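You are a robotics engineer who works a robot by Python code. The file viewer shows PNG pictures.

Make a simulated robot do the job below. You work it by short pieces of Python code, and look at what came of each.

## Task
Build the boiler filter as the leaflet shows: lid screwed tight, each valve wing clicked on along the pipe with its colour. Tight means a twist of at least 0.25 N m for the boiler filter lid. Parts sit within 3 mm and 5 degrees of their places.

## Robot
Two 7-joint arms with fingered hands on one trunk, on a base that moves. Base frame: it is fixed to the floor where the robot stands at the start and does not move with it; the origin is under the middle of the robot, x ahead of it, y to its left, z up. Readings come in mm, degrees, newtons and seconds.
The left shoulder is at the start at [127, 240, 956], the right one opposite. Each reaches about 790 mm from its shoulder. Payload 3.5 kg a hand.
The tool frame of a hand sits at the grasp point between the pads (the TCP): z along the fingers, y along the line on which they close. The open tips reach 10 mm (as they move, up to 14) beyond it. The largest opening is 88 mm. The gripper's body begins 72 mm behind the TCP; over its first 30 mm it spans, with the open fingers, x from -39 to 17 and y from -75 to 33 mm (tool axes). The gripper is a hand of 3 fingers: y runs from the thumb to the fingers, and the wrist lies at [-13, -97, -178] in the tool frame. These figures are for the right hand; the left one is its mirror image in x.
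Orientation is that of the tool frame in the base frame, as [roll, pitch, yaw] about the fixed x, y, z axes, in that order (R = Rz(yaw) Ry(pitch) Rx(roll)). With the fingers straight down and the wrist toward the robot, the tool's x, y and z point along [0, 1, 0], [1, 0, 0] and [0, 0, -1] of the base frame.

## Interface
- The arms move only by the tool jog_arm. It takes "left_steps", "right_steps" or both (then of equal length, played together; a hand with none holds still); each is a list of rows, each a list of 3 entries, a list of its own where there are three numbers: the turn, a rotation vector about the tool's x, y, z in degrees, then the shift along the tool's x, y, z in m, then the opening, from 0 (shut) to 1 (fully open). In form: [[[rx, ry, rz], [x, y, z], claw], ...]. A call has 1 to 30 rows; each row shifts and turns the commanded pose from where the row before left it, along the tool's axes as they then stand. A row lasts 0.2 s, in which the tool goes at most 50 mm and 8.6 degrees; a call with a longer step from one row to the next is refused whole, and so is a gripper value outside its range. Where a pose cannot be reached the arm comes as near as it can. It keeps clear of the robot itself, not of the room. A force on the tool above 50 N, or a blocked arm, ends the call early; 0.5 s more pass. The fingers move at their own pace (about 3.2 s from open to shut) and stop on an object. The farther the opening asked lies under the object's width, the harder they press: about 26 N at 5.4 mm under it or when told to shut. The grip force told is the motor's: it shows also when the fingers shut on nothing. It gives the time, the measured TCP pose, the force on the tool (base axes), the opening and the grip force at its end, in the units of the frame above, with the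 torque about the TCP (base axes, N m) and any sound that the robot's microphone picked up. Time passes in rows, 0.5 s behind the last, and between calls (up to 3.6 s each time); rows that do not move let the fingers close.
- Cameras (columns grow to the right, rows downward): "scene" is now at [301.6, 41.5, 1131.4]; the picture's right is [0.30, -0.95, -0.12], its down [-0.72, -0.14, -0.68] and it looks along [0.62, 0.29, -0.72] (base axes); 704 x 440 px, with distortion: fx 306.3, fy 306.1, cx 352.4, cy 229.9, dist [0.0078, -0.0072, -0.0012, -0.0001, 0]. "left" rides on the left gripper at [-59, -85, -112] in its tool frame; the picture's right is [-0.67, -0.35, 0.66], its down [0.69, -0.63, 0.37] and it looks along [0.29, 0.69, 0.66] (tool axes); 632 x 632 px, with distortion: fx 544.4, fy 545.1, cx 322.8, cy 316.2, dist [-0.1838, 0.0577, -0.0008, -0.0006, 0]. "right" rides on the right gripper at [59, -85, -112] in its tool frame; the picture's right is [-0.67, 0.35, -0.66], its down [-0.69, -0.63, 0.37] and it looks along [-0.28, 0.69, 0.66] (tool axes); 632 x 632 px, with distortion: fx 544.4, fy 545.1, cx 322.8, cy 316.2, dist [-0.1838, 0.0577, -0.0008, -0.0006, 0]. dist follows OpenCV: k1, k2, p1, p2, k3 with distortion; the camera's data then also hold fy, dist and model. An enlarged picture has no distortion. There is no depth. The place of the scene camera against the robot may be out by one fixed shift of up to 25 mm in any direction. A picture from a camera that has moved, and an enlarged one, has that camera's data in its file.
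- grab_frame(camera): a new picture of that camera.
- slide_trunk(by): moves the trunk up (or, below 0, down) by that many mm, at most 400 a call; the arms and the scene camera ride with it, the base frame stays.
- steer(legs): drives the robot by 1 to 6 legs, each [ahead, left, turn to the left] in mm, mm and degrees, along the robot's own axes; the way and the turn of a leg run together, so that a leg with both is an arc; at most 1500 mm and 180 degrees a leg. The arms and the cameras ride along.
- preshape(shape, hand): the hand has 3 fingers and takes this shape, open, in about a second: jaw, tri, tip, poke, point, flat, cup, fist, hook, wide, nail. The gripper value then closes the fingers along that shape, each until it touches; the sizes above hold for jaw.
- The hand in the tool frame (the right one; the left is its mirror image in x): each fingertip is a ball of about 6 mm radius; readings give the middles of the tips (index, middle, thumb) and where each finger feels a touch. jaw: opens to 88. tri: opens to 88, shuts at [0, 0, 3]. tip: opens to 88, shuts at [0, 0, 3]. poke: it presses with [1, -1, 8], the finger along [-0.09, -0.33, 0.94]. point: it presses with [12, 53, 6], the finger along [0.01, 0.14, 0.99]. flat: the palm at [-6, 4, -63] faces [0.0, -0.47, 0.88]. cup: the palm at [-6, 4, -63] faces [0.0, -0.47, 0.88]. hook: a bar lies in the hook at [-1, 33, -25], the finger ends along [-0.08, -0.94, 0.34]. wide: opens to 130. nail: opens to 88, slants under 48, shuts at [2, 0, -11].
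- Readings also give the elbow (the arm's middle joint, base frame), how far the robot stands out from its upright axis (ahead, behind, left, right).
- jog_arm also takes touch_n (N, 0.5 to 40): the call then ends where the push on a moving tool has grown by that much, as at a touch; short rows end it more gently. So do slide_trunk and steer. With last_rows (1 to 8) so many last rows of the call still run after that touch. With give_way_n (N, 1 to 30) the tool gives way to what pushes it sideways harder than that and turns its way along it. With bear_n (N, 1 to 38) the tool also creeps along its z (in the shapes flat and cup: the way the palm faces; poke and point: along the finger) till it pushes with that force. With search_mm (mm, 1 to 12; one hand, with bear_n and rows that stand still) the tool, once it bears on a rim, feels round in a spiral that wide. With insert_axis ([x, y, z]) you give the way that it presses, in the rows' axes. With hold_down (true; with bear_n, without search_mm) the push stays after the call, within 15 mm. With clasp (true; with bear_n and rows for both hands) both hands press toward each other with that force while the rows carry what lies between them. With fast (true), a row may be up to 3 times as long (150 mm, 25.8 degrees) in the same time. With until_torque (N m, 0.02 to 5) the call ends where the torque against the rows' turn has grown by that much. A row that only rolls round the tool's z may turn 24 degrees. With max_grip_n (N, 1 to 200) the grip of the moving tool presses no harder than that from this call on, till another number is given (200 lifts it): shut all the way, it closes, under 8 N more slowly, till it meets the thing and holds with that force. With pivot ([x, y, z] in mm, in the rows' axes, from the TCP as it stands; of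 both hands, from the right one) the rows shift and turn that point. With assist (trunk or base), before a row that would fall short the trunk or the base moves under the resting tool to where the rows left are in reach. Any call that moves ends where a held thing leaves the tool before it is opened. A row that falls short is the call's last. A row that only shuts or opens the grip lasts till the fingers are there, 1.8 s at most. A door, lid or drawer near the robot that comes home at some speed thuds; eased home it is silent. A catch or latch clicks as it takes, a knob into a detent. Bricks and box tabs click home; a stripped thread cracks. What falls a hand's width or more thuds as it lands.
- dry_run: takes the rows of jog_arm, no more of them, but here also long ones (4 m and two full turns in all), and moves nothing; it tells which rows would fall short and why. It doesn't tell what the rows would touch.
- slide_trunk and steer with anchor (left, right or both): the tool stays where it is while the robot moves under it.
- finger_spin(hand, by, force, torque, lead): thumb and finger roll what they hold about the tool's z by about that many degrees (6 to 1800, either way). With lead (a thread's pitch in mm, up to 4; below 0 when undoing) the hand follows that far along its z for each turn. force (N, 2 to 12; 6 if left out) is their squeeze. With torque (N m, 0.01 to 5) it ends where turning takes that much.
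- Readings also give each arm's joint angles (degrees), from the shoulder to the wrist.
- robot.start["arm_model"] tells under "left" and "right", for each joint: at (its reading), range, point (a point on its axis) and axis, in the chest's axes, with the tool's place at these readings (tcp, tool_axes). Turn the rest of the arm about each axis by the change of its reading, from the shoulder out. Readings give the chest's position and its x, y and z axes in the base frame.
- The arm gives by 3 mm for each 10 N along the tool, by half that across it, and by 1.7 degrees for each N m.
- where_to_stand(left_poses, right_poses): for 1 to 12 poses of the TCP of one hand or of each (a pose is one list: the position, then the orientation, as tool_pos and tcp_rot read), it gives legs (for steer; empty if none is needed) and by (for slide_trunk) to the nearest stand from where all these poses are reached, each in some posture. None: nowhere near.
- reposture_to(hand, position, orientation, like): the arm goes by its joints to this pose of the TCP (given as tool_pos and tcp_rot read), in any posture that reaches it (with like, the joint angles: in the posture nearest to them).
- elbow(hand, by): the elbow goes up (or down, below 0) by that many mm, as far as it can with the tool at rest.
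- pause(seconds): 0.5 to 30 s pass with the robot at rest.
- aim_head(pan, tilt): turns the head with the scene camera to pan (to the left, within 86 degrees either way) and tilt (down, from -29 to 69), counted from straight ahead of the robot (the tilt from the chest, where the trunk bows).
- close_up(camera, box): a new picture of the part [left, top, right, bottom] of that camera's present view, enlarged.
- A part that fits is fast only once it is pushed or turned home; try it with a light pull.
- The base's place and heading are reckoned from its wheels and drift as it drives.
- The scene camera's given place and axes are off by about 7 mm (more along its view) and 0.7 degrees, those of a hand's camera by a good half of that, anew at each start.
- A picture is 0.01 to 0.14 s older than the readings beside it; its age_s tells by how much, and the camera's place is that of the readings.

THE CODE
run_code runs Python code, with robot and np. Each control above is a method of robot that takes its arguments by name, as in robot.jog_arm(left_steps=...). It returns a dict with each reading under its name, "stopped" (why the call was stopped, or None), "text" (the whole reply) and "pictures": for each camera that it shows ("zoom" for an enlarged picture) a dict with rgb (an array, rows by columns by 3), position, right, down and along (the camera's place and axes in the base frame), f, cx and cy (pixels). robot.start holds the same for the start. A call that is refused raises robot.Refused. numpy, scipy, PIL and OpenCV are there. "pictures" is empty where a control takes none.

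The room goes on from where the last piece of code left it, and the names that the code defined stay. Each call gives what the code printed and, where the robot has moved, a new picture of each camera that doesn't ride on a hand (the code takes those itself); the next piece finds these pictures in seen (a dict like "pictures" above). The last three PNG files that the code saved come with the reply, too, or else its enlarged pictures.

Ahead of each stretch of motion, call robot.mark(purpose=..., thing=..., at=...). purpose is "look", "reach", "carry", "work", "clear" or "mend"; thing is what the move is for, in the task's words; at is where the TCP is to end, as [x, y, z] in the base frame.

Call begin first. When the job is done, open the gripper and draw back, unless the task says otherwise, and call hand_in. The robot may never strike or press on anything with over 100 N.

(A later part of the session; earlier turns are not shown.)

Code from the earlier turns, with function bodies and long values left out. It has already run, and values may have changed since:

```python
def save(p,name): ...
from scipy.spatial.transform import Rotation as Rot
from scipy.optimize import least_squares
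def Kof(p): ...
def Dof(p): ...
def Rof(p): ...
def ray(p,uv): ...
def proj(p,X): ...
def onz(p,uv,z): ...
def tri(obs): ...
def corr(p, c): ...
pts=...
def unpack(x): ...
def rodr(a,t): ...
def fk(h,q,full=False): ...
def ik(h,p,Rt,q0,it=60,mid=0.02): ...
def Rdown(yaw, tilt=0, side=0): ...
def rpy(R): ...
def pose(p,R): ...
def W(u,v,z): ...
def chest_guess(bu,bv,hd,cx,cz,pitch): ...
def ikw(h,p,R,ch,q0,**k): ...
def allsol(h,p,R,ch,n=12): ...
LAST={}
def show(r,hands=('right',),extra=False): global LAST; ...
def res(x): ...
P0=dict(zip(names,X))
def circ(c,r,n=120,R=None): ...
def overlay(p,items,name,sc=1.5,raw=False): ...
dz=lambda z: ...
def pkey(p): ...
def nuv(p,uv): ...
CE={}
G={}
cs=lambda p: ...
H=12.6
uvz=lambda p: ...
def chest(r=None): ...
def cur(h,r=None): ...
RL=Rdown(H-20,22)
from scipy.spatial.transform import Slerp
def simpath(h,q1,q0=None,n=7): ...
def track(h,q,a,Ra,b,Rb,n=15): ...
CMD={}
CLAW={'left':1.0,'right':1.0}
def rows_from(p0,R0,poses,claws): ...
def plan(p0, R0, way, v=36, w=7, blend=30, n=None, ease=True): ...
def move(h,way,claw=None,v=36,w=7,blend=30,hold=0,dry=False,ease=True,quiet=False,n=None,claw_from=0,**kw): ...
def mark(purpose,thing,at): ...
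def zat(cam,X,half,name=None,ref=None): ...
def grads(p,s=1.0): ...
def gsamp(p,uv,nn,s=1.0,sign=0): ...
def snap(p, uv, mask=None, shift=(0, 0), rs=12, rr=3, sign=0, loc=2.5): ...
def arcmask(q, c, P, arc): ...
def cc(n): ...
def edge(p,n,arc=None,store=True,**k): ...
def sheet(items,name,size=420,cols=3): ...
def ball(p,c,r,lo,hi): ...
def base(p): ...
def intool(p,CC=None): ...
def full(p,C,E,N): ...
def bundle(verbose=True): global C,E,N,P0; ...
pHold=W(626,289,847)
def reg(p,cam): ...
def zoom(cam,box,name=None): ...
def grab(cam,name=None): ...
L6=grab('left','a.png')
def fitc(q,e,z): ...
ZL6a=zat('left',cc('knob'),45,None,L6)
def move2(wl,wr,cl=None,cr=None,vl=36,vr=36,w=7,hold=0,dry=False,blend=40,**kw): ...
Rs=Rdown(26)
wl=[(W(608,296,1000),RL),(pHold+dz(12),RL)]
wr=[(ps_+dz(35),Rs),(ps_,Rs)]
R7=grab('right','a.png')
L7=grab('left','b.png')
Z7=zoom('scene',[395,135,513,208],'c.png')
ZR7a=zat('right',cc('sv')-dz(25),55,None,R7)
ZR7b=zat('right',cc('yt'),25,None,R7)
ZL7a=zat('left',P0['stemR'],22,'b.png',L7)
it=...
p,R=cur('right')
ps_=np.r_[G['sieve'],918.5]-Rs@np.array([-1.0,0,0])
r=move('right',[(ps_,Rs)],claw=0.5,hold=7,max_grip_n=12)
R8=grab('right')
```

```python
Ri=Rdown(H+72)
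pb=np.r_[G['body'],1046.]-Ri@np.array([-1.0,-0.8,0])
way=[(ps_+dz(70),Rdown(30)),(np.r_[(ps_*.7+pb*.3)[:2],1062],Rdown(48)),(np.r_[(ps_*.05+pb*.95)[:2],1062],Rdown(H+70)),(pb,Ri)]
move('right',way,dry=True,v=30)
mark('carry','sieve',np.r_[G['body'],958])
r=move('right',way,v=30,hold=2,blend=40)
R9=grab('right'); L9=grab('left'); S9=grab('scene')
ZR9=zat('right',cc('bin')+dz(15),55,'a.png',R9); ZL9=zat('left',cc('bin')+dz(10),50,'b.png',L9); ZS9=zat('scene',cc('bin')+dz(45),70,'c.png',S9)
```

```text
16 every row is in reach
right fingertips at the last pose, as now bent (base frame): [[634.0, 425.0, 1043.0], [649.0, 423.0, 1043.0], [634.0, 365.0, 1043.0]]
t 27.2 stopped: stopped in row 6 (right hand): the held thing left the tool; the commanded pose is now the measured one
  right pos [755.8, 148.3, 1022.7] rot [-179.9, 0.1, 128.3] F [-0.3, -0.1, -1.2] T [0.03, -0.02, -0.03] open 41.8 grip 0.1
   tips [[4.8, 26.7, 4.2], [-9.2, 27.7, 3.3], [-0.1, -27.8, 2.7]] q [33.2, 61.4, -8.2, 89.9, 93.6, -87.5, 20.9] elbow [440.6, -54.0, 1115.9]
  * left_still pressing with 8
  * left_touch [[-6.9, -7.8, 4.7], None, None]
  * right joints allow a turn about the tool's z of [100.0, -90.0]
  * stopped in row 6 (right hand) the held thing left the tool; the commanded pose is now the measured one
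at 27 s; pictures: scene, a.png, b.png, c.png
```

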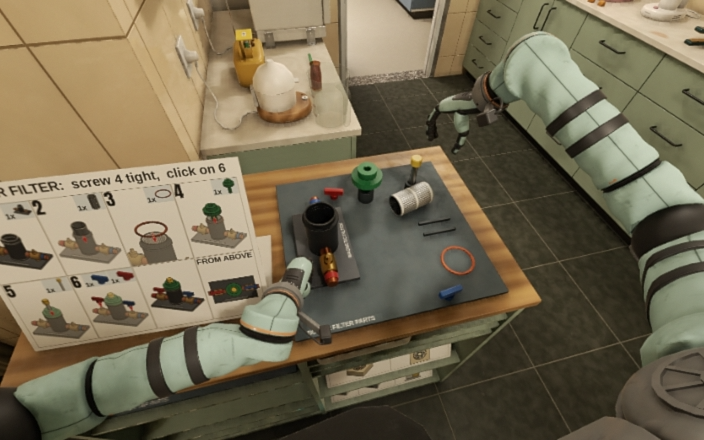

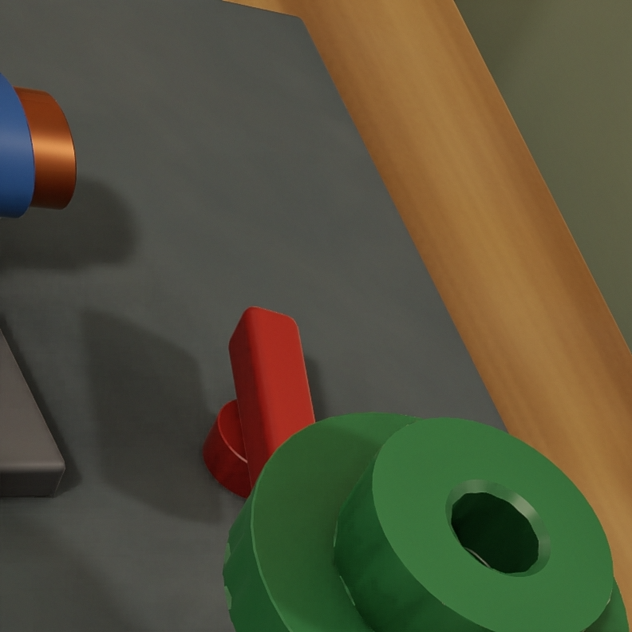

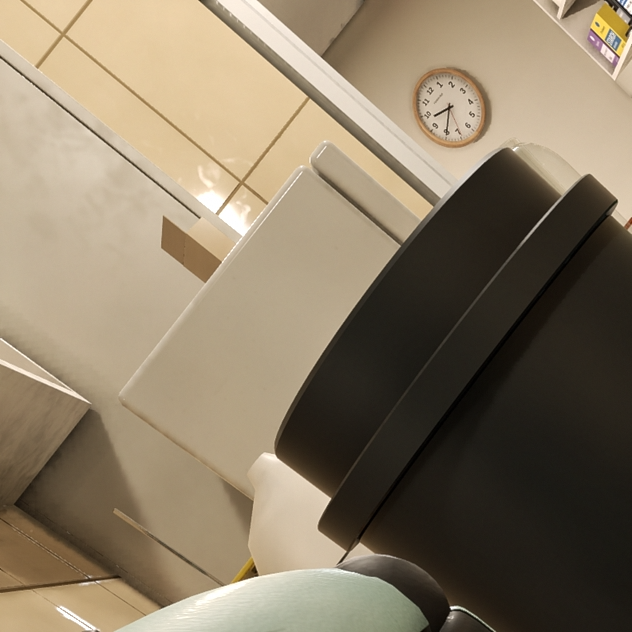

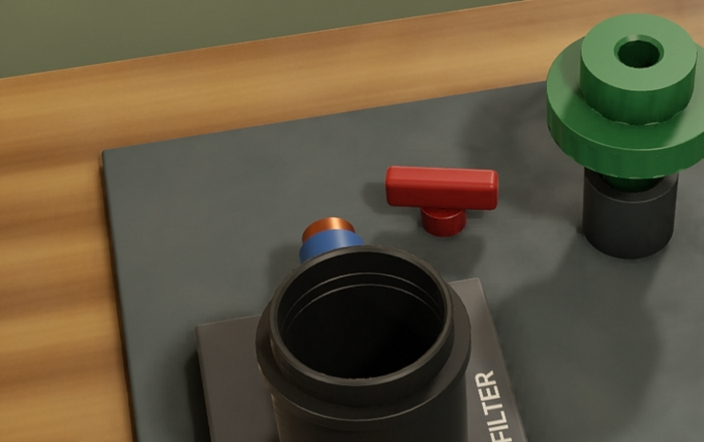

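```python
print(LAST['text'])
S10=grab('scene'); R10=grab('right','b.png'); L10=grab('left','c.png')
ZS10=zoom('scene',[352,150,470,223],'a.png')
```

```text
t: 27.2
left_tool_pos: [548.9, 420.9, 848.0]
left_tcp_rot: [157.9, 0.0, 82.8]
left_force: [1.1, 0.0, 6.5]
left_still pressing with: 8
left_wrist_torque: [-0.05, -0.04, 0.01]
left_opening: 0.0
left_grip_force: 0.0
left_shape: poke
left_fingertips: [[-4.3, -7.8, -1.6], [7.8, -2.4, -40.6], [-4.7, -2.3, -34.4]]
left_touch: [[-6.9, -7.8, 4.7], -, -]
left_joint angles: [49.0, 20.6, -79.0, 99.5, 9.7, -74.3, 99.8]
left_elbow: [273.5, 708.3, 1020.1]
right_tool_pos: [755.8, 148.3, 1022.7]
right_tcp_rot: [-179.9, 0.1, 128.3]
right_force: [-0.3, -0.1, -1.2]
right_wrist_torque: [0.03, -0.02, -0.03]
right_opening: 41.8
right_grip_force: 0.1
right_shape: jaw
right_fingertips: [[4.8, 26.7, 4.2], [-9.2, 27.7, 3.3], [-0.1, -27.8, 2.7]]
right_joint angles: [33.2, 61.4, -8.2, 89.9, 93.6, -87.5, 20.9]
right_elbow: [440.6, -54.0, 1115.9]
right joints allow a turn about the tool's z of: [100.0, -90.0]
trunk travel left (down, up): [-297.0, 157.0]
robot x, y, heading: [117.1, 348.8, 19.2]
stands out: [596.0, 256.0, 337.0, 559.0]
chest position: [108.1, 346.7, 1222.2]
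chest axes: [[0.942, 0.3284, -0.0687], [-0.3291, 0.9443, 0.0011], [0.0653, 0.0216, 0.9976]]
head pan, tilt: [-20.1, 49.0]
stopped in row 6 (right hand): the held thing left the tool; the commanded pose is now the measured one
at 27 s; pictures: b.png, c.png, a.png
```

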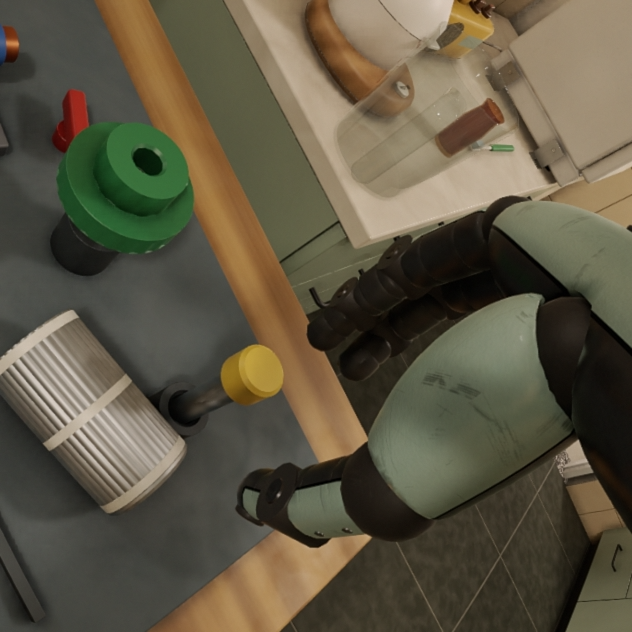

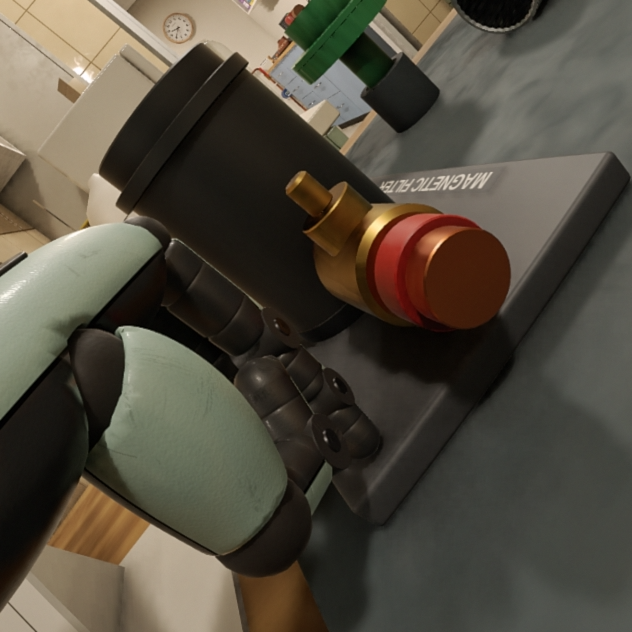

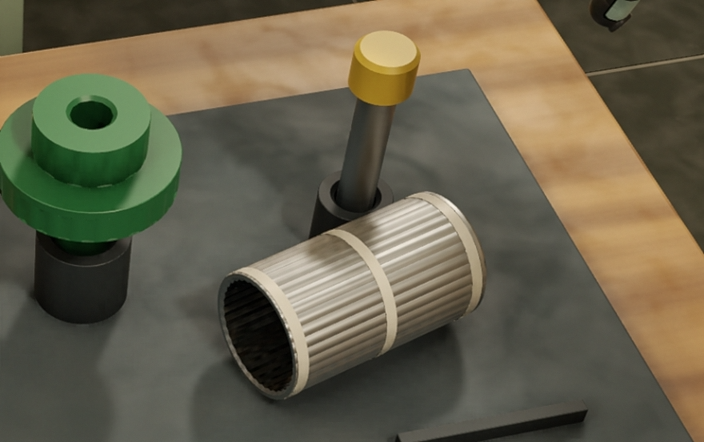

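```python
ZR10a=zoom('right',[0,295,230,525],'a.png'); ZR10b=zoom('right',[85,415,200,530],'b.png'); ZS10b=zoom('scene',[270,180,400,295],'c.png')
print(onz(cs(ZS10),(259,333),853.5),onz(cs(ZS10),(449,252),853.5))
```

```text
[740.15 225.03 853.5 ] [785.2  140.54 853.5 ]
at 27 s; pictures: a.png, b.png, c.png
```

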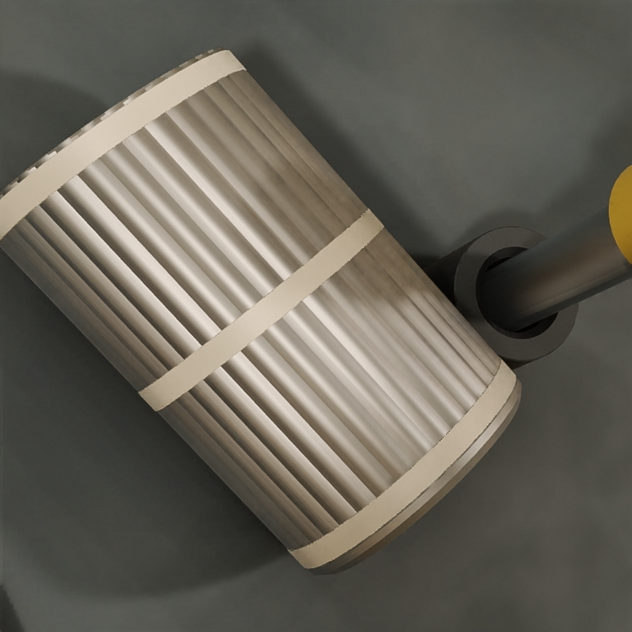

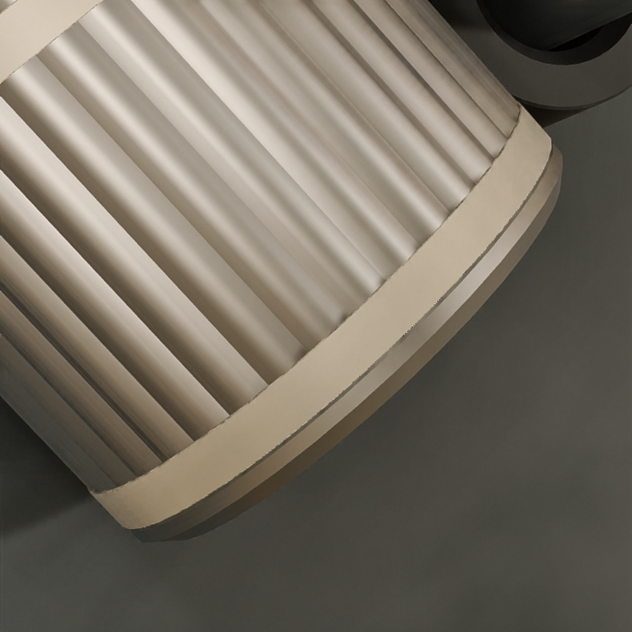

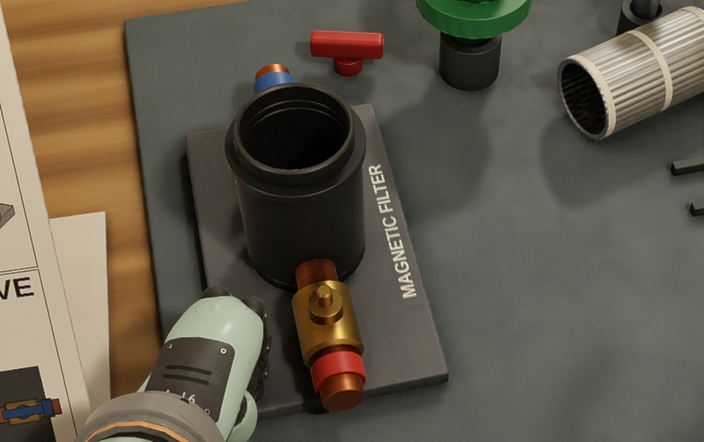

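```python
def Rside(psi,phi=90):
    # start from fingers-down with y at heading psi, turn about tool y so that tool x rises by phi
    return Rdown(psi)@Rot.from_euler('y',phi,degrees=True).as_matrix()
print(Rside(0))
pg=np.array([762.7,182.8,847])+27*np.array([-.47,.883,0]); Rg=Rdown(28)
q,e1,e2,el=track('right',LAST['right_joint angles'],*cur('right'),pg,Rg); print('grasp',q,e1,el)
q1,e1,e2,el=track('right',q,pg,Rg,pg+np.array([-45,-15,110]),Rg); print('lift',q1,e1,el)
for psi in (-30,-15,0,15,30,45):
    p1=np.r_[G['body'],1032]; out=[]
    q=q1; a,Ra=pg+np.array([-45,-15,110]),Rg; sl=Slerp([0,1],Rot.from_matrix([Ra,Rside(psi)]))
    for t in np.linspace(0,1,21):
        q,e1,e2,el=ikw('right',a+(p1-a)*t,sl(t).as_matrix(),chest(),q,mid=0,it=15); out.append(q[5])
    q2,f1,f2,el2=track('right',q,p1,Rside(psi),p1-dz(68),Rside(psi))
    print(psi,q.round(),round(e1,1),round(e2,1),el.round(),'| max q6',round(max(out)),'|',q2.round(),round(f1,1),round(f2,1),el2.round())
```

```text
[[ 0.  1.  0.]
 [ 0.  0.  1.]
 [ 1.  0. -0.]]
grasp [ 27.21  42.16 -17.08  81.6   60.39 -67.5   25.52] 4.955494368392322e-13 [ 421.04    7.14 1023.35]
lift [ 24.09  53.98 -11.21 104.47  73.47 -85.93  42.68] 3.8657704262548816e-13 [ 414.25  -45.78 1061.84]
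-30 [ -0. -17.  -3. 118.  12. -29.  76.] 0.0 0.0 [201. 218. 930.] | max q6 -29 | [ -3. -12.  -4. 107.  11. -14.  73.] 0.0 0.0 [196. 191. 924.]
-15 [  4.  -2.  -1. 116.  42. -36.  68.] 0.0 0.0 [247. 153. 918.] | max q6 -36 | [  2.   5.  -8. 105.  47. -18.  58.] 0.0 0.0 [247. 113. 918.]
0 [  9.  11.  -1. 110.  73. -41.  56.] 0.0 0.0 [295. 101. 927.] | max q6 -41 | [  6.  10.  -3.  99.  89. -34.  32.] 0.0 0.0 [281.  97. 924.]
15 [ 15.  18.   0. 100. 101. -53.  44.] 0.0 0.0 [339.  81. 944.] | max q6 -53 | [ 13.  13.   2.  90. 109. -55.  27.] 0.0 0.0 [321. 100. 934.]
30 [ 23.  23.  -1.  88. 122. -68.  37.] 0.0 0.0 [385.  78. 967.] | max q6 -68 | [ 22.  18.   0.  76. 126. -73.  25.] 0.0 0.0 [372.  96. 957.]
45 [ 33.  26.  -5.  72. 140. -86.  35.] 0.0 0.0 [431.  88. 999.] | max q6 -85 | [ 33.  22.  -5.  59. 141. -91.  24.] 0.0 0.0 [426. 107. 992.]
at 27 s; pictures: none, as the robot has not moved
```

```python
ax=np.array([-.47,.883,0]); sc_=np.array([762.7,182.8,853.5])
pg=sc_+26*ax-dz(9); Rg=Rdown(28)
def frame_z(a):
    a=a/np.linalg.norm(a); x=np.cross([0,0,1.],a) if abs(a[2])<.9 else np.cross([0,1.,0],a); x/=np.linalg.norm(x); return np.array([x,np.cross(a,x),a]).T
Fa=frame_z(ax)
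overlay(ZR10a,[circ(sc_+s*ax,27,R=Fa) for s in (-48,0,48)],'a.png',1.2)
mark('mend','sieve (fallen on its side)',pg)
r=move('right',[(pg+dz(75)-np.array([8,4,0]),Rg),(pg+dz(45),Rg)],claw=74/88,v=28,hold=1)
R11=grab('right'); overlay(R11,[circ(sc_+s*ax,27,R=Fa) for s in (-48,0,48)],'b.png',1.4)
```

```text
t 29.4 stopped: None
  right pos [749.1, 204.8, 889.2] rot [179.9, 0.0, 117.8] F [0.3, 0.0, -0.1] T [0.01, 0.01, -0.01] open 74.2 grip 0.1
   tips [[4.8, 41.8, 3.6], [-9.4, 42.8, 3.9], [0.2, -43.1, 3.1]] q [28.1, 47.3, -17.3, 88.2, 65.1, -72.8, 31.5] elbow [426.8, -5.9, 1045.5]
  * left_still pressing with 8
  * left_touch [[-6.0, -8.2, 4.7], None, None]
  * right joints allow a turn about the tool's z of [140.0, -90.0]
at 29 s; pictures: scene, a.png, b.png
```

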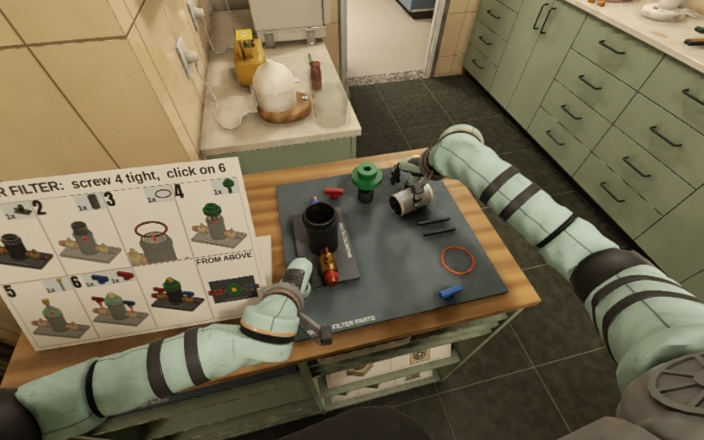

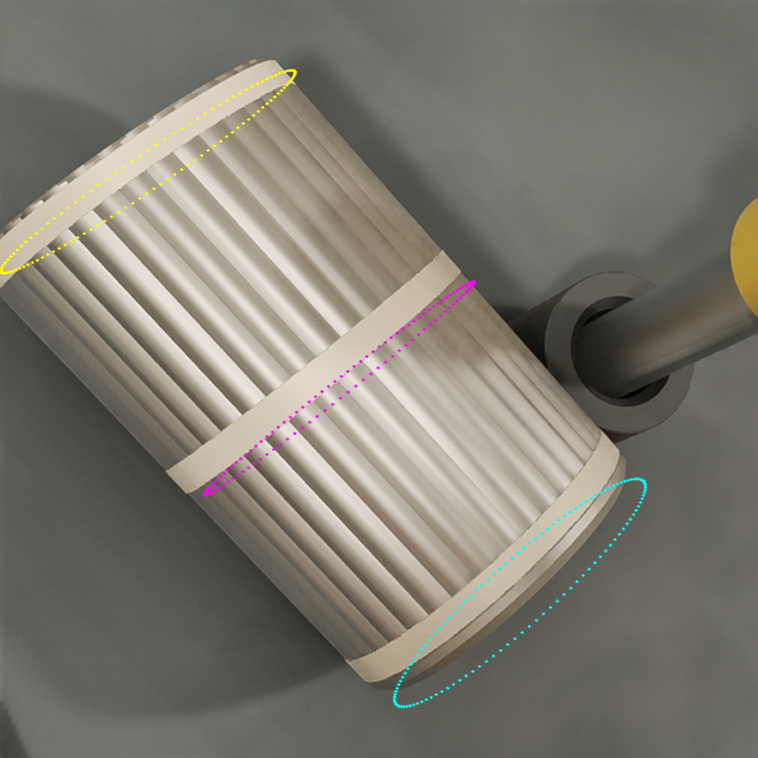

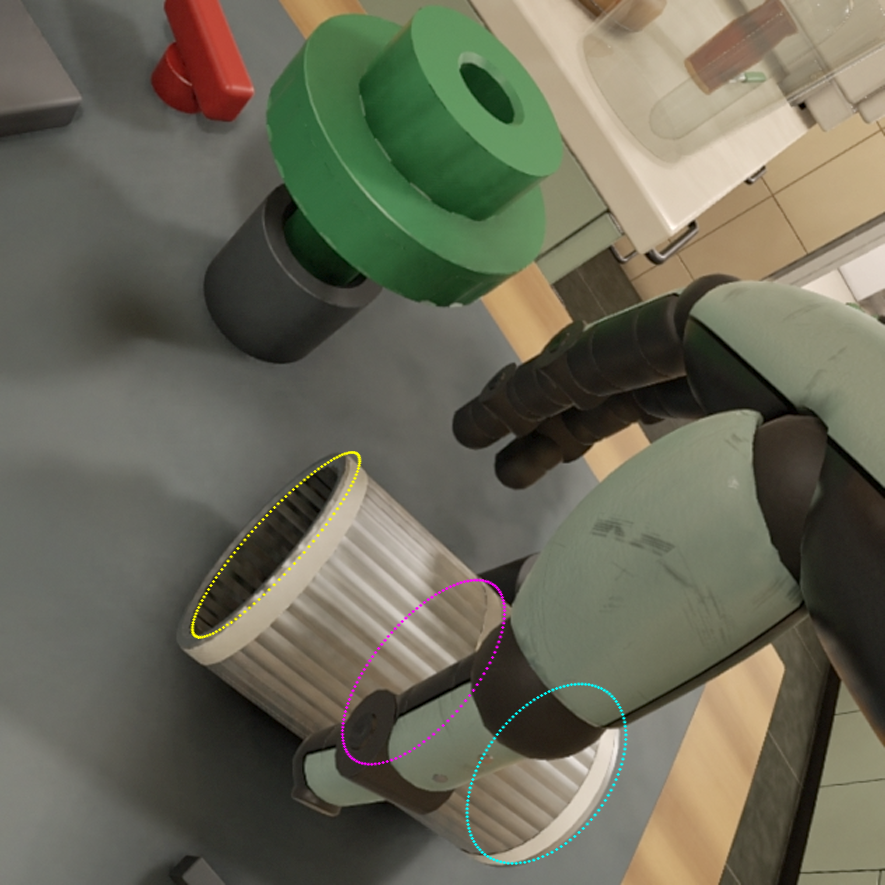

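```python
def linesnap(p,a,b,rs=6,n=24,sign=0):
    a=np.array(a,float);b=np.array(b,float); t=np.linspace(0,1,n); d=(b-a)/np.linalg.norm(b-a); nn=np.array([d[1],-d[0]])
    for rng_,st,sg in ((rs,1.,1.3),(1.2,.1,1.0)):
        g=np.arange(-rng_,rng_+.01,st); D=np.array([(i,j) for i in g for j in g if abs(i-j)<=max(2.5,.08*np.linalg.norm(b-a))])
        Q=(a[None,None]+D[:,None,:1]*nn)*(1-t)[None,:,None]+(b[None,None]+D[:,None,1:]*nn)*t[None,:,None]
        k=np.sqrt(gsamp(p,Q,nn[None,None],sg,sign)).sum(1).argmax(); a=a+D[k,0]*nn; b=b+D[k,1]*nn
    return a*(1-t)[:,None]+b*t[:,None]
def axdist(q,uv,o,a):
    c,d=ray(q,uv); n=np.cross(d,a); n/=np.linalg.norm(n); return (c-o)@n
obs=[(ZR10a,[((142,394),(155,409)),((371,211),(382,224)),((292,553),(304,565)),((503,362),(515,376)),((230,52),(244,67))]),
(R11,[((131,462),(143,473)),((252,327),(260,338))]),(ZS10,[((260,261),(410,199)),((310,387),(460,318))])]
EE=[(p,[linesnap(p,a,b,3,6) for a,b in segs]) for p,segs in obs]
sheet(EE,'a.png')
def f(x):
    a=np.array([np.cos(x[2]),np.sin(x[2]),0]); o=sc_+x[0]*np.array([a[1],-a[0],0])+dz(x[1])
    return [abs(axdist(cs(p),uv,o,a))-x[3] for p,es in EE for e in es for uv in e[[0,-1]]]
s=least_squares(f,[0,0,np.radians(118),27]); print(s.x,np.degrees(s.x[2]),s.fun)
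```

```text
[-2.75  3.15  2.09 27.41] 119.78074620175434 [-0.34 -0.3   0.16  0.11  0.18  0.22 -0.2  -0.38  0.59  0.57  0.69  0.75 -0.75 -0.95  0.75  0.08 -0.81 -0.38]
at 29 s; pictures: a.png
```

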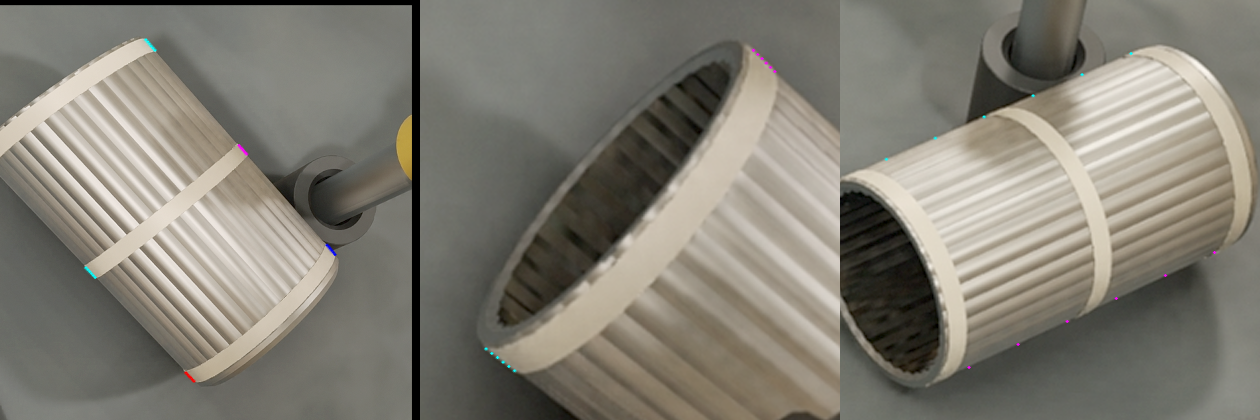

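```python
ZR11a=zat('right',cc('knob')-dz(20),52,None,R11); ZR11b=zat('right',P0['wingR'],35,None,R11)
hd=np.radians(119.7); ax=np.array([np.cos(hd),np.sin(hd),0]); pp=np.array([ax[1],-ax[0],0])
pg=sc_-2.6*pp+26*ax; pg[2]=846.5; Rg=Rdown(29.7)
r=move('right',[(pg,Rg)],v=16,hold=1,quiet=True)
r=move('right',[(pg,Rg)],claw=0.0,hold=5,max_grip_n=22)
R12=grab('right','a.png'); ZS12=zoom('scene',[352,150,470,223],'b.png')
```

```text
t 31.0 stopped: None
  * left_still pressing with 8
  * left_touch [[-6.4, -7.7, 4.8], None, None]
  * right joints allow a turn about the tool's z of [140.0, -80.0]
t 34.1 stopped: None
  right pos [745.7, 203.2, 846.2] rot [180.0, 0.0, 119.5] F [-0.3, -0.7, -0.2] T [-0.01, 0.02, -0.03] open 39.0 grip 21.7
   tips [[6.2, 26.5, 2.9], [-8.5, 26.0, 3.3], [-0.1, -28.8, 3.0]] q [26.5, 44.7, -18.8, 82.9, 62.7, -65.7, 24.4] elbow [421.3, -1.6, 1029.6]
  * left_mean force [-2.64, -0.14, 8.17]
  * left_still pressing with 8
  * left_touch [[-5.2, -4.6, 7.3], None, None]
  * right_mean force [0.05, -0.1, 0.1]
  * right_touch [[5.9, 22.9, 1.9], [-8.4, 23.2, 2.6], [0.0, -26.5, 0.2]]
  * right joints allow a turn about the tool's z of [140.0, -80.0]
at 34 s; pictures: scene, a.png, b.png
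```

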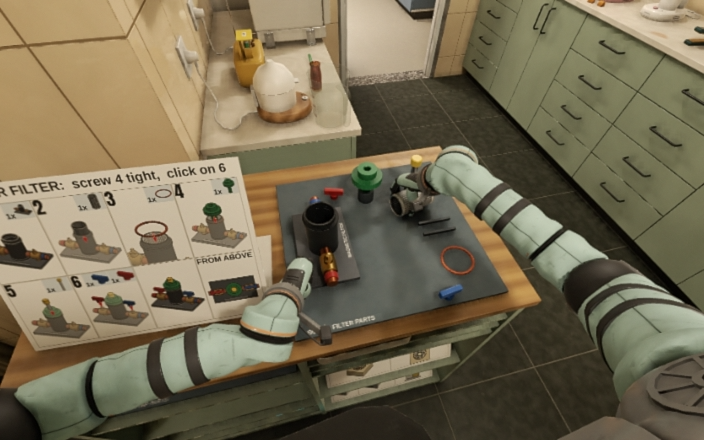

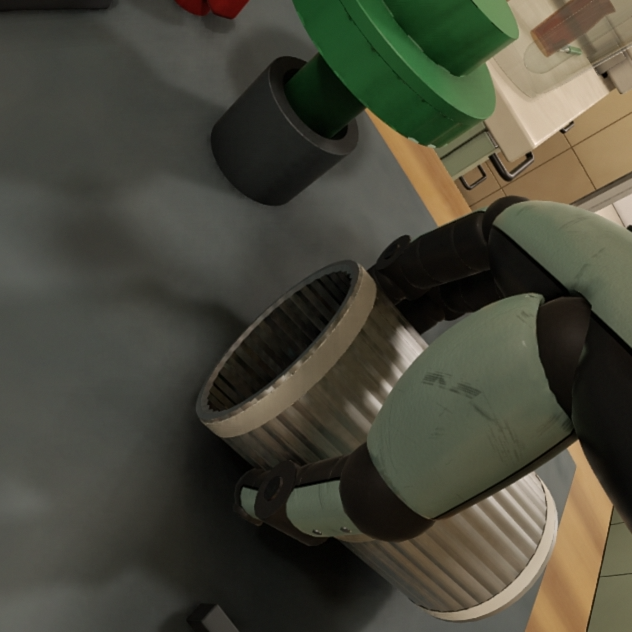

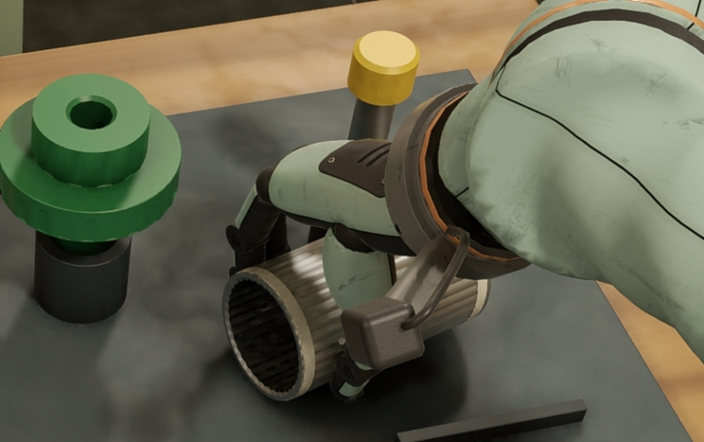

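```python
mark('carry','sieve',np.r_[G['body'],966])
r=move('right',[(pg+dz(15)-3*pp,Rg),(pg+dz(45)-18*pp,Rg)],v=12,blend=10)
R13=grab('right','a.png'); ZS13=zoom('scene',[352,140,470,213],'b.png')
```

```text
t 35.7 stopped: None
  right pos [730.9, 195.0, 891.5] rot [180.0, 0.0, 119.5] F [0.1, 0.1, -1.1] T [0.02, 0.03, 0.0] open 39.0 grip 22.0
   tips [[6.2, 26.5, 2.9], [-8.5, 26.0, 3.3], [-0.1, -28.8, 3.0]] q [24.3, 49.0, -15.4, 92.6, 67.0, -73.5, 30.5] elbow [414.5, -23.7, 1043.8]
  * left_still pressing with 8
  * left_touch [[-5.5, -4.1, 6.2], None, None]
  * right_touch [[5.5, 22.7, 2.0], [-9.5, 23.5, 1.9], [-0.3, -25.9, 0.1]]
  * right joints allow a turn about the tool's z of [140.0, -100.0]
at 36 s; pictures: scene, a.png, b.png
```

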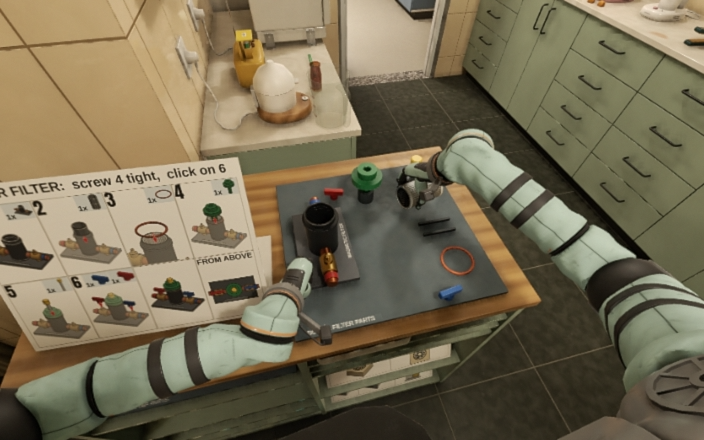

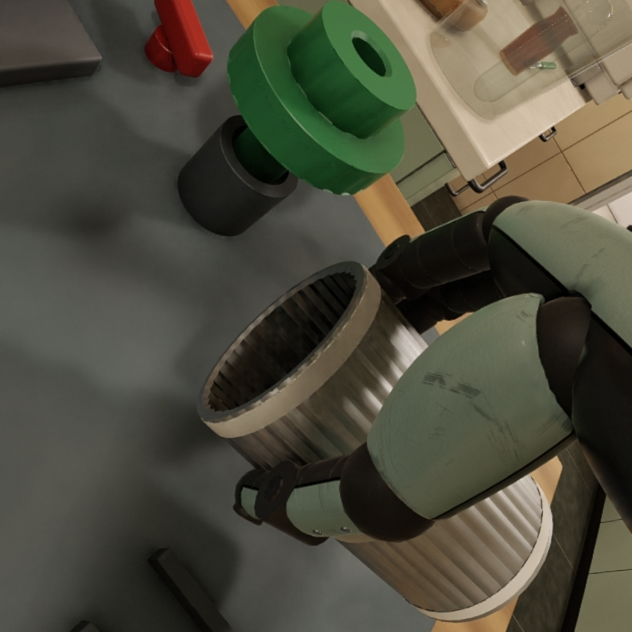

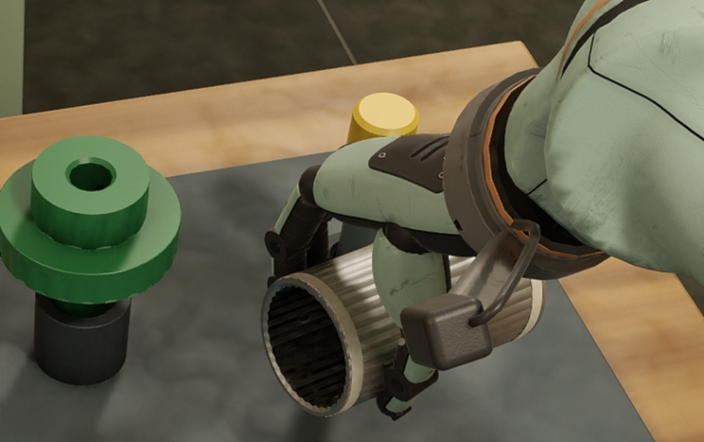

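```python
Ri=Rside(15,87.5)
pb=np.r_[G['body'],1030.]-Ri@np.array([0,-1.3,-8.])
way=[(np.array([700,215,995.]),Rside(26,28)),(np.array([655,345,1048.]),Rside(17,80)),(pb,Ri)]
move('right',way,dry=True,v=22,w=5.5)
r=move('right',way,v=22,w=5.5,hold=2,blend=40)
R14=grab('right','a.png'); L14=grab('left'); S14=grab('scene')
ZL14=zat('left',cc('bin')+dz(10),50,'b.png',L14); ZS14=zat('scene',cc('bin')+dz(45),70,'c.png',S14)
```

```text
20 every row is in reach
right fingertips at the last pose, as now bent (base frame): [[661.0, 412.0, 1035.0], [661.0, 412.0, 1020.0], [608.0, 398.0, 1029.0]]
t 40.4 stopped: None
  right pos [636.1, 402.5, 1029.9] rot [178.7, -87.3, 106.5] F [-0.3, -0.1, -0.9] T [0.03, 0.01, 0.02] open 38.7 grip 22.3
   tips [[6.2, 26.5, 2.9], [-8.5, 26.0, 3.3], [-0.1, -28.8, 3.0]] q [15.7, 22.3, -4.2, 101.9, 98.2, -48.1, 45.7] elbow [351.0, 64.8, 954.8]
  * left_mean force [-0.33, -1.21, 8.05]
  * left_still pressing with 8
  * left_touch [[-5.0, -6.0, 6.3], None, None]
  * right_mean force [-0.15, 0.32, -0.74]
  * right_touch [[6.2, 22.7, 2.0], [-9.0, 23.4, 1.9], [0.5, -26.4, -0.5]]
  * right joints allow a turn about the tool's z of [130.0, -100.0]
at 40 s; pictures: scene, a.png, b.png, c.png
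```

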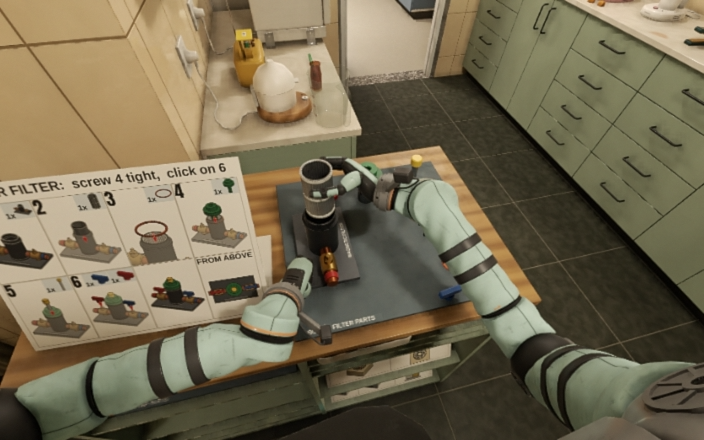

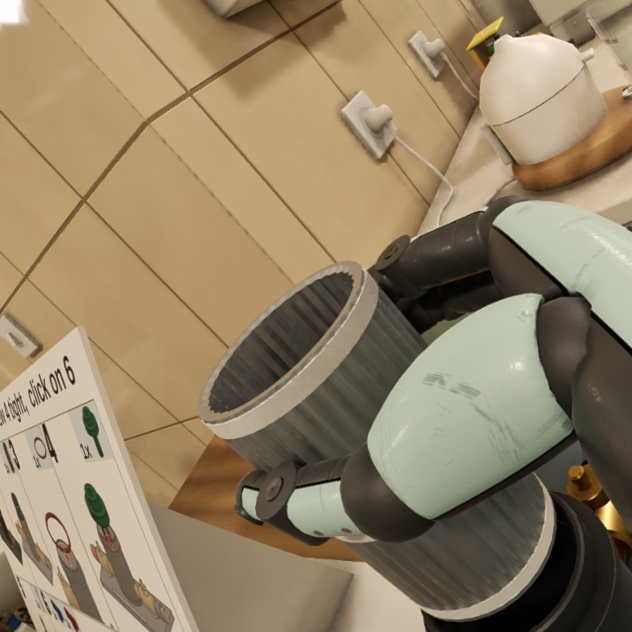

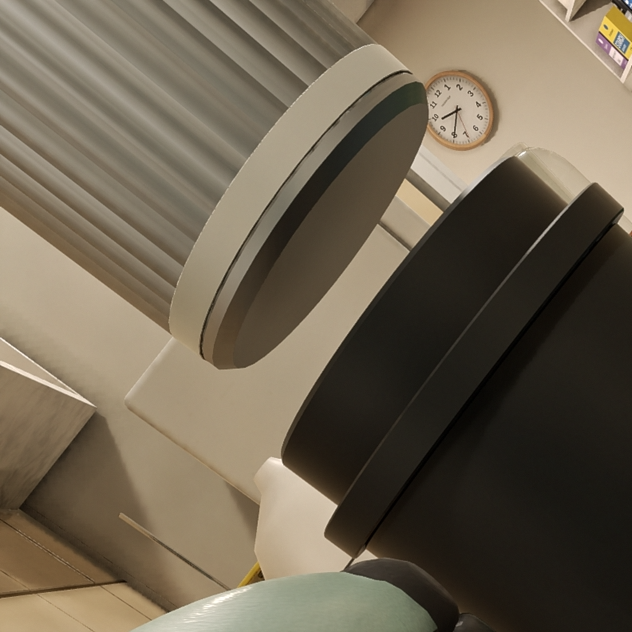

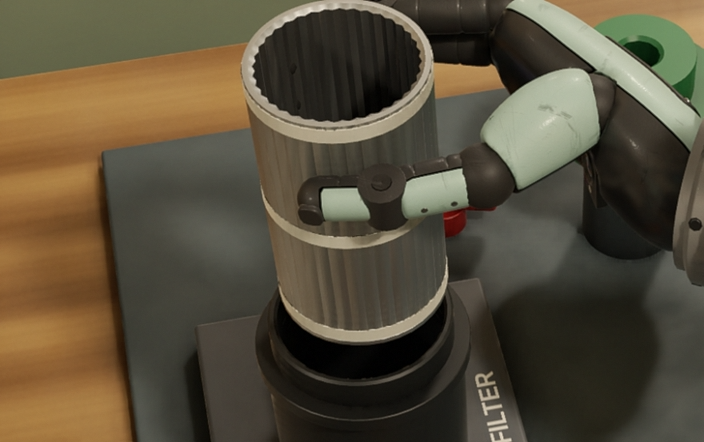

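```python
class Fit:
    # objects of revolution; each has x,y,z (origin), tx,ty (tilt, deg). Profile values by name. Cameras get a small shift each.
    def __init__(s): s.v={}; s.pr={}; s.ob=[]; s.q={}
    def par(s,**k):
        for n,(v,sg) in k.items(): s.v[n]=float(v); s.pr[n]=(float(v),sg)
    def obj(s,n,o,so=(3,3,3),t=(0,0),st=3):
        for k,v,g in zip('xyz',o,so): s.par(**{n+'.'+k:(v,g)})
        s.par(**{n+'.tx':(t[0],st),n+'.ty':(t[1],st)})
    def pose(s,n,v=None):
        v=v or s.v; a=np.array([np.tan(np.radians(v[n+'.tx'])),np.tan(np.radians(v[n+'.ty'])),1]); a/=np.linalg.norm(a)
        return np.array([v[n+'.x'],v[n+'.y'],v[n+'.z']]),frame_z(a)
    def cam(s,p,v=None):
        k=str(pkey(p)[0])+str([float(x) for x in pkey(p)[1:]])
        if k not in s.q:
            q=cs(p); s.q[k]=(q['position'],Rof(q))
            for i in range(3): s.par(**{k+'_%d'%i:(0,1.0)})
        v=v or s.v
        return s.q[k][0]+np.array([v[k+'_%d'%i] for i in range(3)]),s.q[k][1]
    def pj(s,p,X,v=None):
        o,R=s.cam(p,v); c=(X-o)@R; return c[:,:2]/c[:,2:]*p['f']+[p['cx'],p['cy']]
    def g(s,x,v=None): return (v or s.v)[x] if isinstance(x,str) else x
    def cpts(s,n,z,r,th,v=None):
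        o,F=s.pose(n,v); r=s.g(r,v); return o+np.c_[r*np.cos(th),r*np.sin(th),s.g(z,v)+0*th]@F.T
    def sil(s,p,n,z0,z1,r,side):
        o,F=s.pose(n); a=F[:,2]; d=s.cam(p)[0]-o; d-=a*(d@a); D=np.linalg.norm(d); d/=D; r=s.g(r)
        w=r*(d*r/D+side*np.cross(a,d)*np.sqrt(1-(r/D)**2))   # side +1: right as seen upright
        return s.pj(p,np.array([o+a*s.g(z0)+w,o+a*s.g(z1)+w]))
    def circle(s,p,n,z,r,arc=None,**k):
        th=np.linspace(0,2*np.pi,120,endpoint=False); P=s.cpts(n,z,r,th)
        e=snap(p,s.pj(p,P),arcmask({'position':s.cam(p)[0]},P.mean(0),P,arc),**k); s.ob.append(['c',p,n,z,r,e,None])
    def line(s,p,n,z0,z1,r,sides=(1,-1),rs=8,**k):
        for sd in sides:
            a,b=s.sil(p,n,z0,z1,r,sd); s.ob.append(['s',p,n,None,r,linesnap(p,a,b,rs,10,**k),None])
    def seg(s,p,n,r,a,b,rs=3,**k): s.cam(p); s.ob.append(['s',p,n,None,r,linesnap(p,a,b,rs,10,**k),None])
    def cp(s,p,n,z,r,uv): s.cam(p); s.ob.append(['c',p,n,z,r,np.array(uv,float),None])
    def res(s,v):
        out=[]
        for t,p,n,z,r,e,th in s.ob:
            c,R=s.cam(p,v); o,F=s.pose(n,v)
            if t=='s':
                d=np.c_[(e-[p['cx'],p['cy']])/p['f'],np.ones(len(e))]@R.T; m=np.cross(d,F[:,2]); m/=np.linalg.norm(m,axis=1)[:,None]
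                out.append(np.abs(m@(c-o))-s.g(r,v))
            else:
                P=s.cpts(n,z,r,th,v); u=s.pj(p,P,v); tt=s.pj(p,s.cpts(n,z,r,th+1e-3,v),v)-u; tt/=np.linalg.norm(tt,axis=1)[:,None]
                out.append(((e-u)*np.c_[tt[:,1],-tt[:,0]]).sum(1)*((P-c)@R[:,2])/p['f'])
        return out
    def solve(s,pr=True):
        ks=[k for k in s.v if s.pr[k][1]>0]; m=np.array([s.pr[k][0] for k in ks]); sg=np.array([s.pr[k][1] for k in ks]); T=np.linspace(0,2*np.pi,1440,endpoint=False)
        for it in range(3):
            for ob in s.ob:
                if ob[0]=='c':
                    u=s.pj(ob[1],s.cpts(ob[2],ob[3],ob[4],T)); ob[6]=T[((ob[5][:,None]-u[None])**2).sum(2).argmin(1)]
            def f(x):
                v=dict(s.v); v.update(zip(ks,x))
                return np.concatenate([r/.12*np.sqrt(min(1,(5 if o[0]=='c' else 2)/max(1,len(r)))) for r,o in zip(s.res(v),s.ob)]+[(x-m)/sg])
            so=least_squares(f,[s.v[k] for k in ks],loss='soft_l1',max_nfev=15); s.v.update(zip(ks,map(float,so.x)))
        s.sd=dict(zip(ks,np.sqrt(np.diag(np.linalg.inv(so.jac.T@so.jac)))))
        if pr:
            print(', '.join('%s=%.2f(%.2f)'%(k if '[' not in k else k[0]+k[-2:],s.v[k],s.sd[k]) for k in ks))
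            print('rms',[(o[1]['cam']+o[0],o[4],round(float(np.sqrt((r**2).mean())),2)) for r,o in zip(s.res(s.v),s.ob) if len(r)==0 or np.sqrt((r**2).mean())>.15])
    def view(s,name,size=470,cols=3):
        ps=[]
        for o in s.ob:
            if not any(o[1] is p for p in ps): ps.append(o[1])
        sheet([(p,[o[5] for o in s.ob if o[1] is p and len(o[5])]) for p in ps],name,size,min(cols,len(ps)))
    def draw(s,p,cl,name,sc=1.3):
        o,R=s.cam(p); q=dict(p); q['position']=o; q['right'],q['down'],q['along']=R.T
        overlay(q,[s.cpts(n,z,r,np.linspace(0,2*np.pi,90)) for n,z,r in cl],name,sc,raw=True)
ZR14a=zoom('right',[180,240,400,460],'a.png'); ZR14b=zoom('right',[410,420,632,632],'b.png')
ZL14b=zoom('left',[0,0,280,280],'c.png')
ZS14b=zat('scene',cc('bin')+dz(55),80,None,S14)
```

```text
at 40 s; pictures: a.png, b.png, c.png
```

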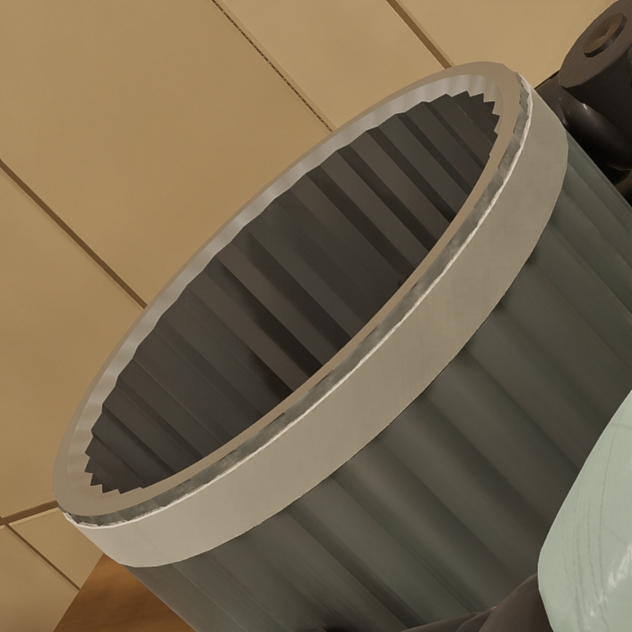

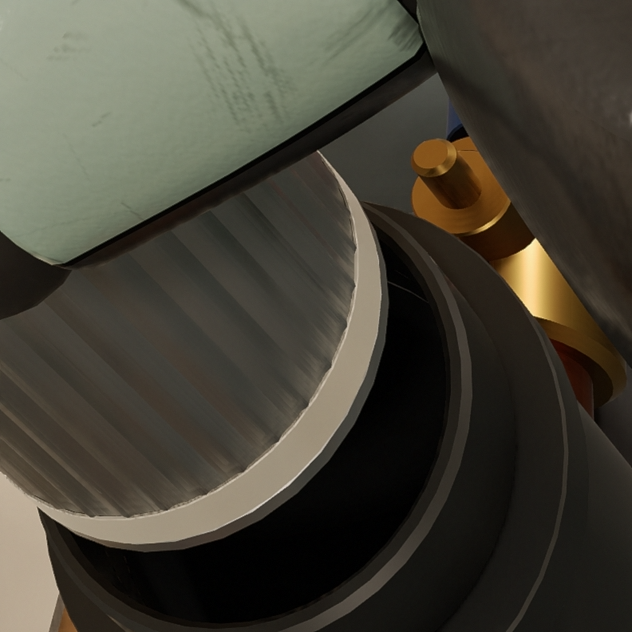

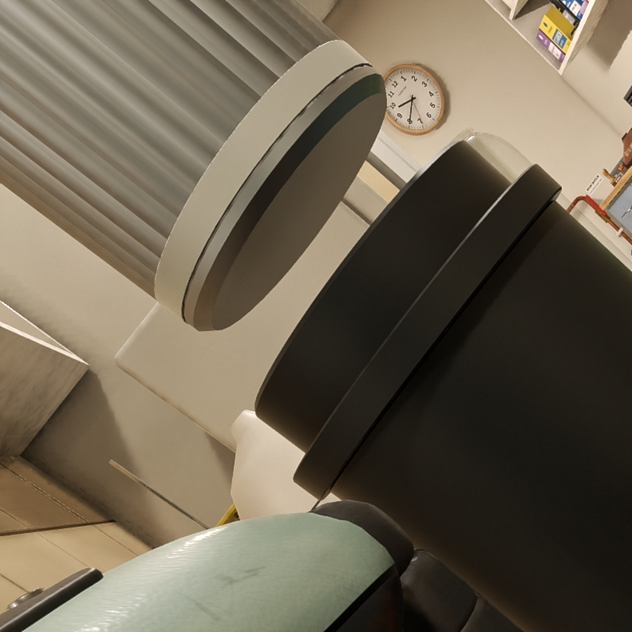

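```python
F=Fit(); F.obj('B',cc('bin'),(0,0,0),st=0); F.obj('S',cc('bin')+dz(13),(5,5,5))
F.par(rb=(27.5,.5),rs=(27.1,.3),b0=(4,0),b1=(9,1),top=(96,3),t1=(90,3),rn=(31,1),nt=(-.3,1),rsh=(36.3,1),rbo=(33.5,2),sh=(-12,2),rin=(27.87,.1))
p=ZL14b
F.cp(p,'S','b0','rb',[(183,320),(200,262),(250,175),(310,98),(365,64)]);F.cp(p,'S','b1','rb',[(155,293),(172,237),(225,148),(285,72),(335,40)])
F.seg(p,'S','rs',(20,199),(140,288));F.seg(p,'S','rs',(307,7),(332,33));F.seg(p,'B','rn',(262,420),(300,450));F.seg(p,'B','rn',(472,145),(507,178))
F.seg(p,'B','rsh',(297,482),(315,496));F.seg(p,'B','rsh',(541,167),(558,184));F.seg(p,'B','rbo',(570,210),(625,263))
F.cp(p,'B','nt','rn',[(256,400),(300,310),(350,243),(400,188),(455,143)])
p=ZR14b
F.cp(p,'S','b0','rb',[(100,545),(200,545),(300,481),(370,372),(386,290)]);F.cp(p,'S','b1','rb',[(100,515),(200,495),(300,412),(353,290)])
F.cp(p,'B',0,'rin',[(445,400),(400,520),(300,605),(200,622),(100,580)]);F.cp(p,'B','sh','rsh',[(567,450),(540,600)])
p=ZR14a
F.cp(p,'S','top','rs',[(54,480),(150,302),(300,160),(450,67)]);F.cp(p,'S','t1','rb',[(130,566),(300,497),(450,352),(560,185)]);F.seg(p,'S','rb',(70,522),(98,549));F.seg(p,'S','rb',(534,90),(560,120))
p=ZS14
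F.cp(p,'S','top','rs',[(241,70),(340,126),(434,55)]);F.cp(p,'S','b0','rb',[(365,344),(300,324),(435,310)]);F.cp(p,'B',0,'rin',[(275,325),(362,374),(448,325)])
F.solve()
F.ob=[o for o in F.ob if o[0]=='s']; k=dict(rs=2,rr=1)
F.circle(ZL14b,'S','b0','rb',(-75,75),**k);F.circle(ZL14b,'S','b1','rb',(-75,75),**k);F.circle(ZL14b,'B','nt','rn',(-75,75),**k)
F.circle(ZR14b,'S','b0','rb',(-70,70),**k);F.circle(ZR14b,'S','b1','rb',(-70,70),**k);F.circle(ZR14b,'B',0,'rin',(-70,70),**k)
F.circle(ZR14a,'S','top','rs',(90,270),**k);F.circle(ZR14a,'S','t1','rb',(-70,70),**k)
F.circle(ZS14,'S','t1','rb',(-80,80),**k);F.circle(ZS14,'S','top','rs',(90,270),**k);F.circle(ZS14,'S','b0','rb',(-75,75),**k);F.circle(ZS14,'B',0,'rin',(-90,90),**k)
F.solve(); F.view('a.png',cols=2,size=520)
print('offset',F.pose('S')[0]-F.pose('B')[0])
```

```text
S.x=637.76(0.33), S.y=392.46(0.08), S.z=957.31(0.31), S.tx=0.15(0.19), S.ty=0.80(0.14), rb=27.66(0.11), rs=27.34(0.12), b1=9.26(0.13), top=96.57(0.40), t1=90.76(0.44), rn=30.99(0.14), nt=0.04(0.37), rsh=36.52(0.16), rbo=34.06(0.17), sh=-13.74(0.53), rin=28.59(0.20), l_0=-0.73(0.90), l_1=-0.18(0.09), l_2=0.58(0.38), r_0=-0.31(0.25), r_1=1.28(0.44), r_2=-0.76(0.61), s_0=0.13(0.89), s_1=0.07(0.26), s_2=-1.89(1.05)
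rms [('lc', 'rb', 0.33), ('lc', 'rb', 0.28), ('lc', 'rn', 0.64), ('rc', 'rb', 0.35), ('rc', 'rb', 0.69), ('rc', 'rsh', 0.41), ('rc', 'rs', 0.15), ('rc', 'rb', 0.16), ('sc', 'rb', 0.29), ('sc', 'rin', 0.9)]
S.x=637.13(0.15), S.y=392.58(0.07), S.z=958.24(0.26), S.tx=0.15(0.08), S.ty=0.60(0.06), rb=27.49(0.08), rs=27.16(0.09), b1=9.16(0.07), top=96.60(0.26), t1=90.51(0.24), rn=30.92(0.11), nt=0.14(0.30), rsh=36.44(0.13), rbo=33.92(0.14), sh=-12.00(2.00), rin=28.58(0.12), l_0=-0.16(0.66), l_1=-0.08(0.07), l_2=1.41(0.32), r_0=-0.90(0.16), r_1=1.19(0.26), r_2=-0.00(0.37), s_0=0.16(0.77), s_1=-0.34(0.13), s_2=-1.29(0.89)
rms [('rs', 'rb', 0.16), ('rc', 'rb', 0.29), ('rc', 'rin', 0.19), ('sc', 'rb', 0.38), ('sc', 'rin', 0.31)]
offset [-0.75 -2.05 13.44]
at 40 s; pictures: a.png
```

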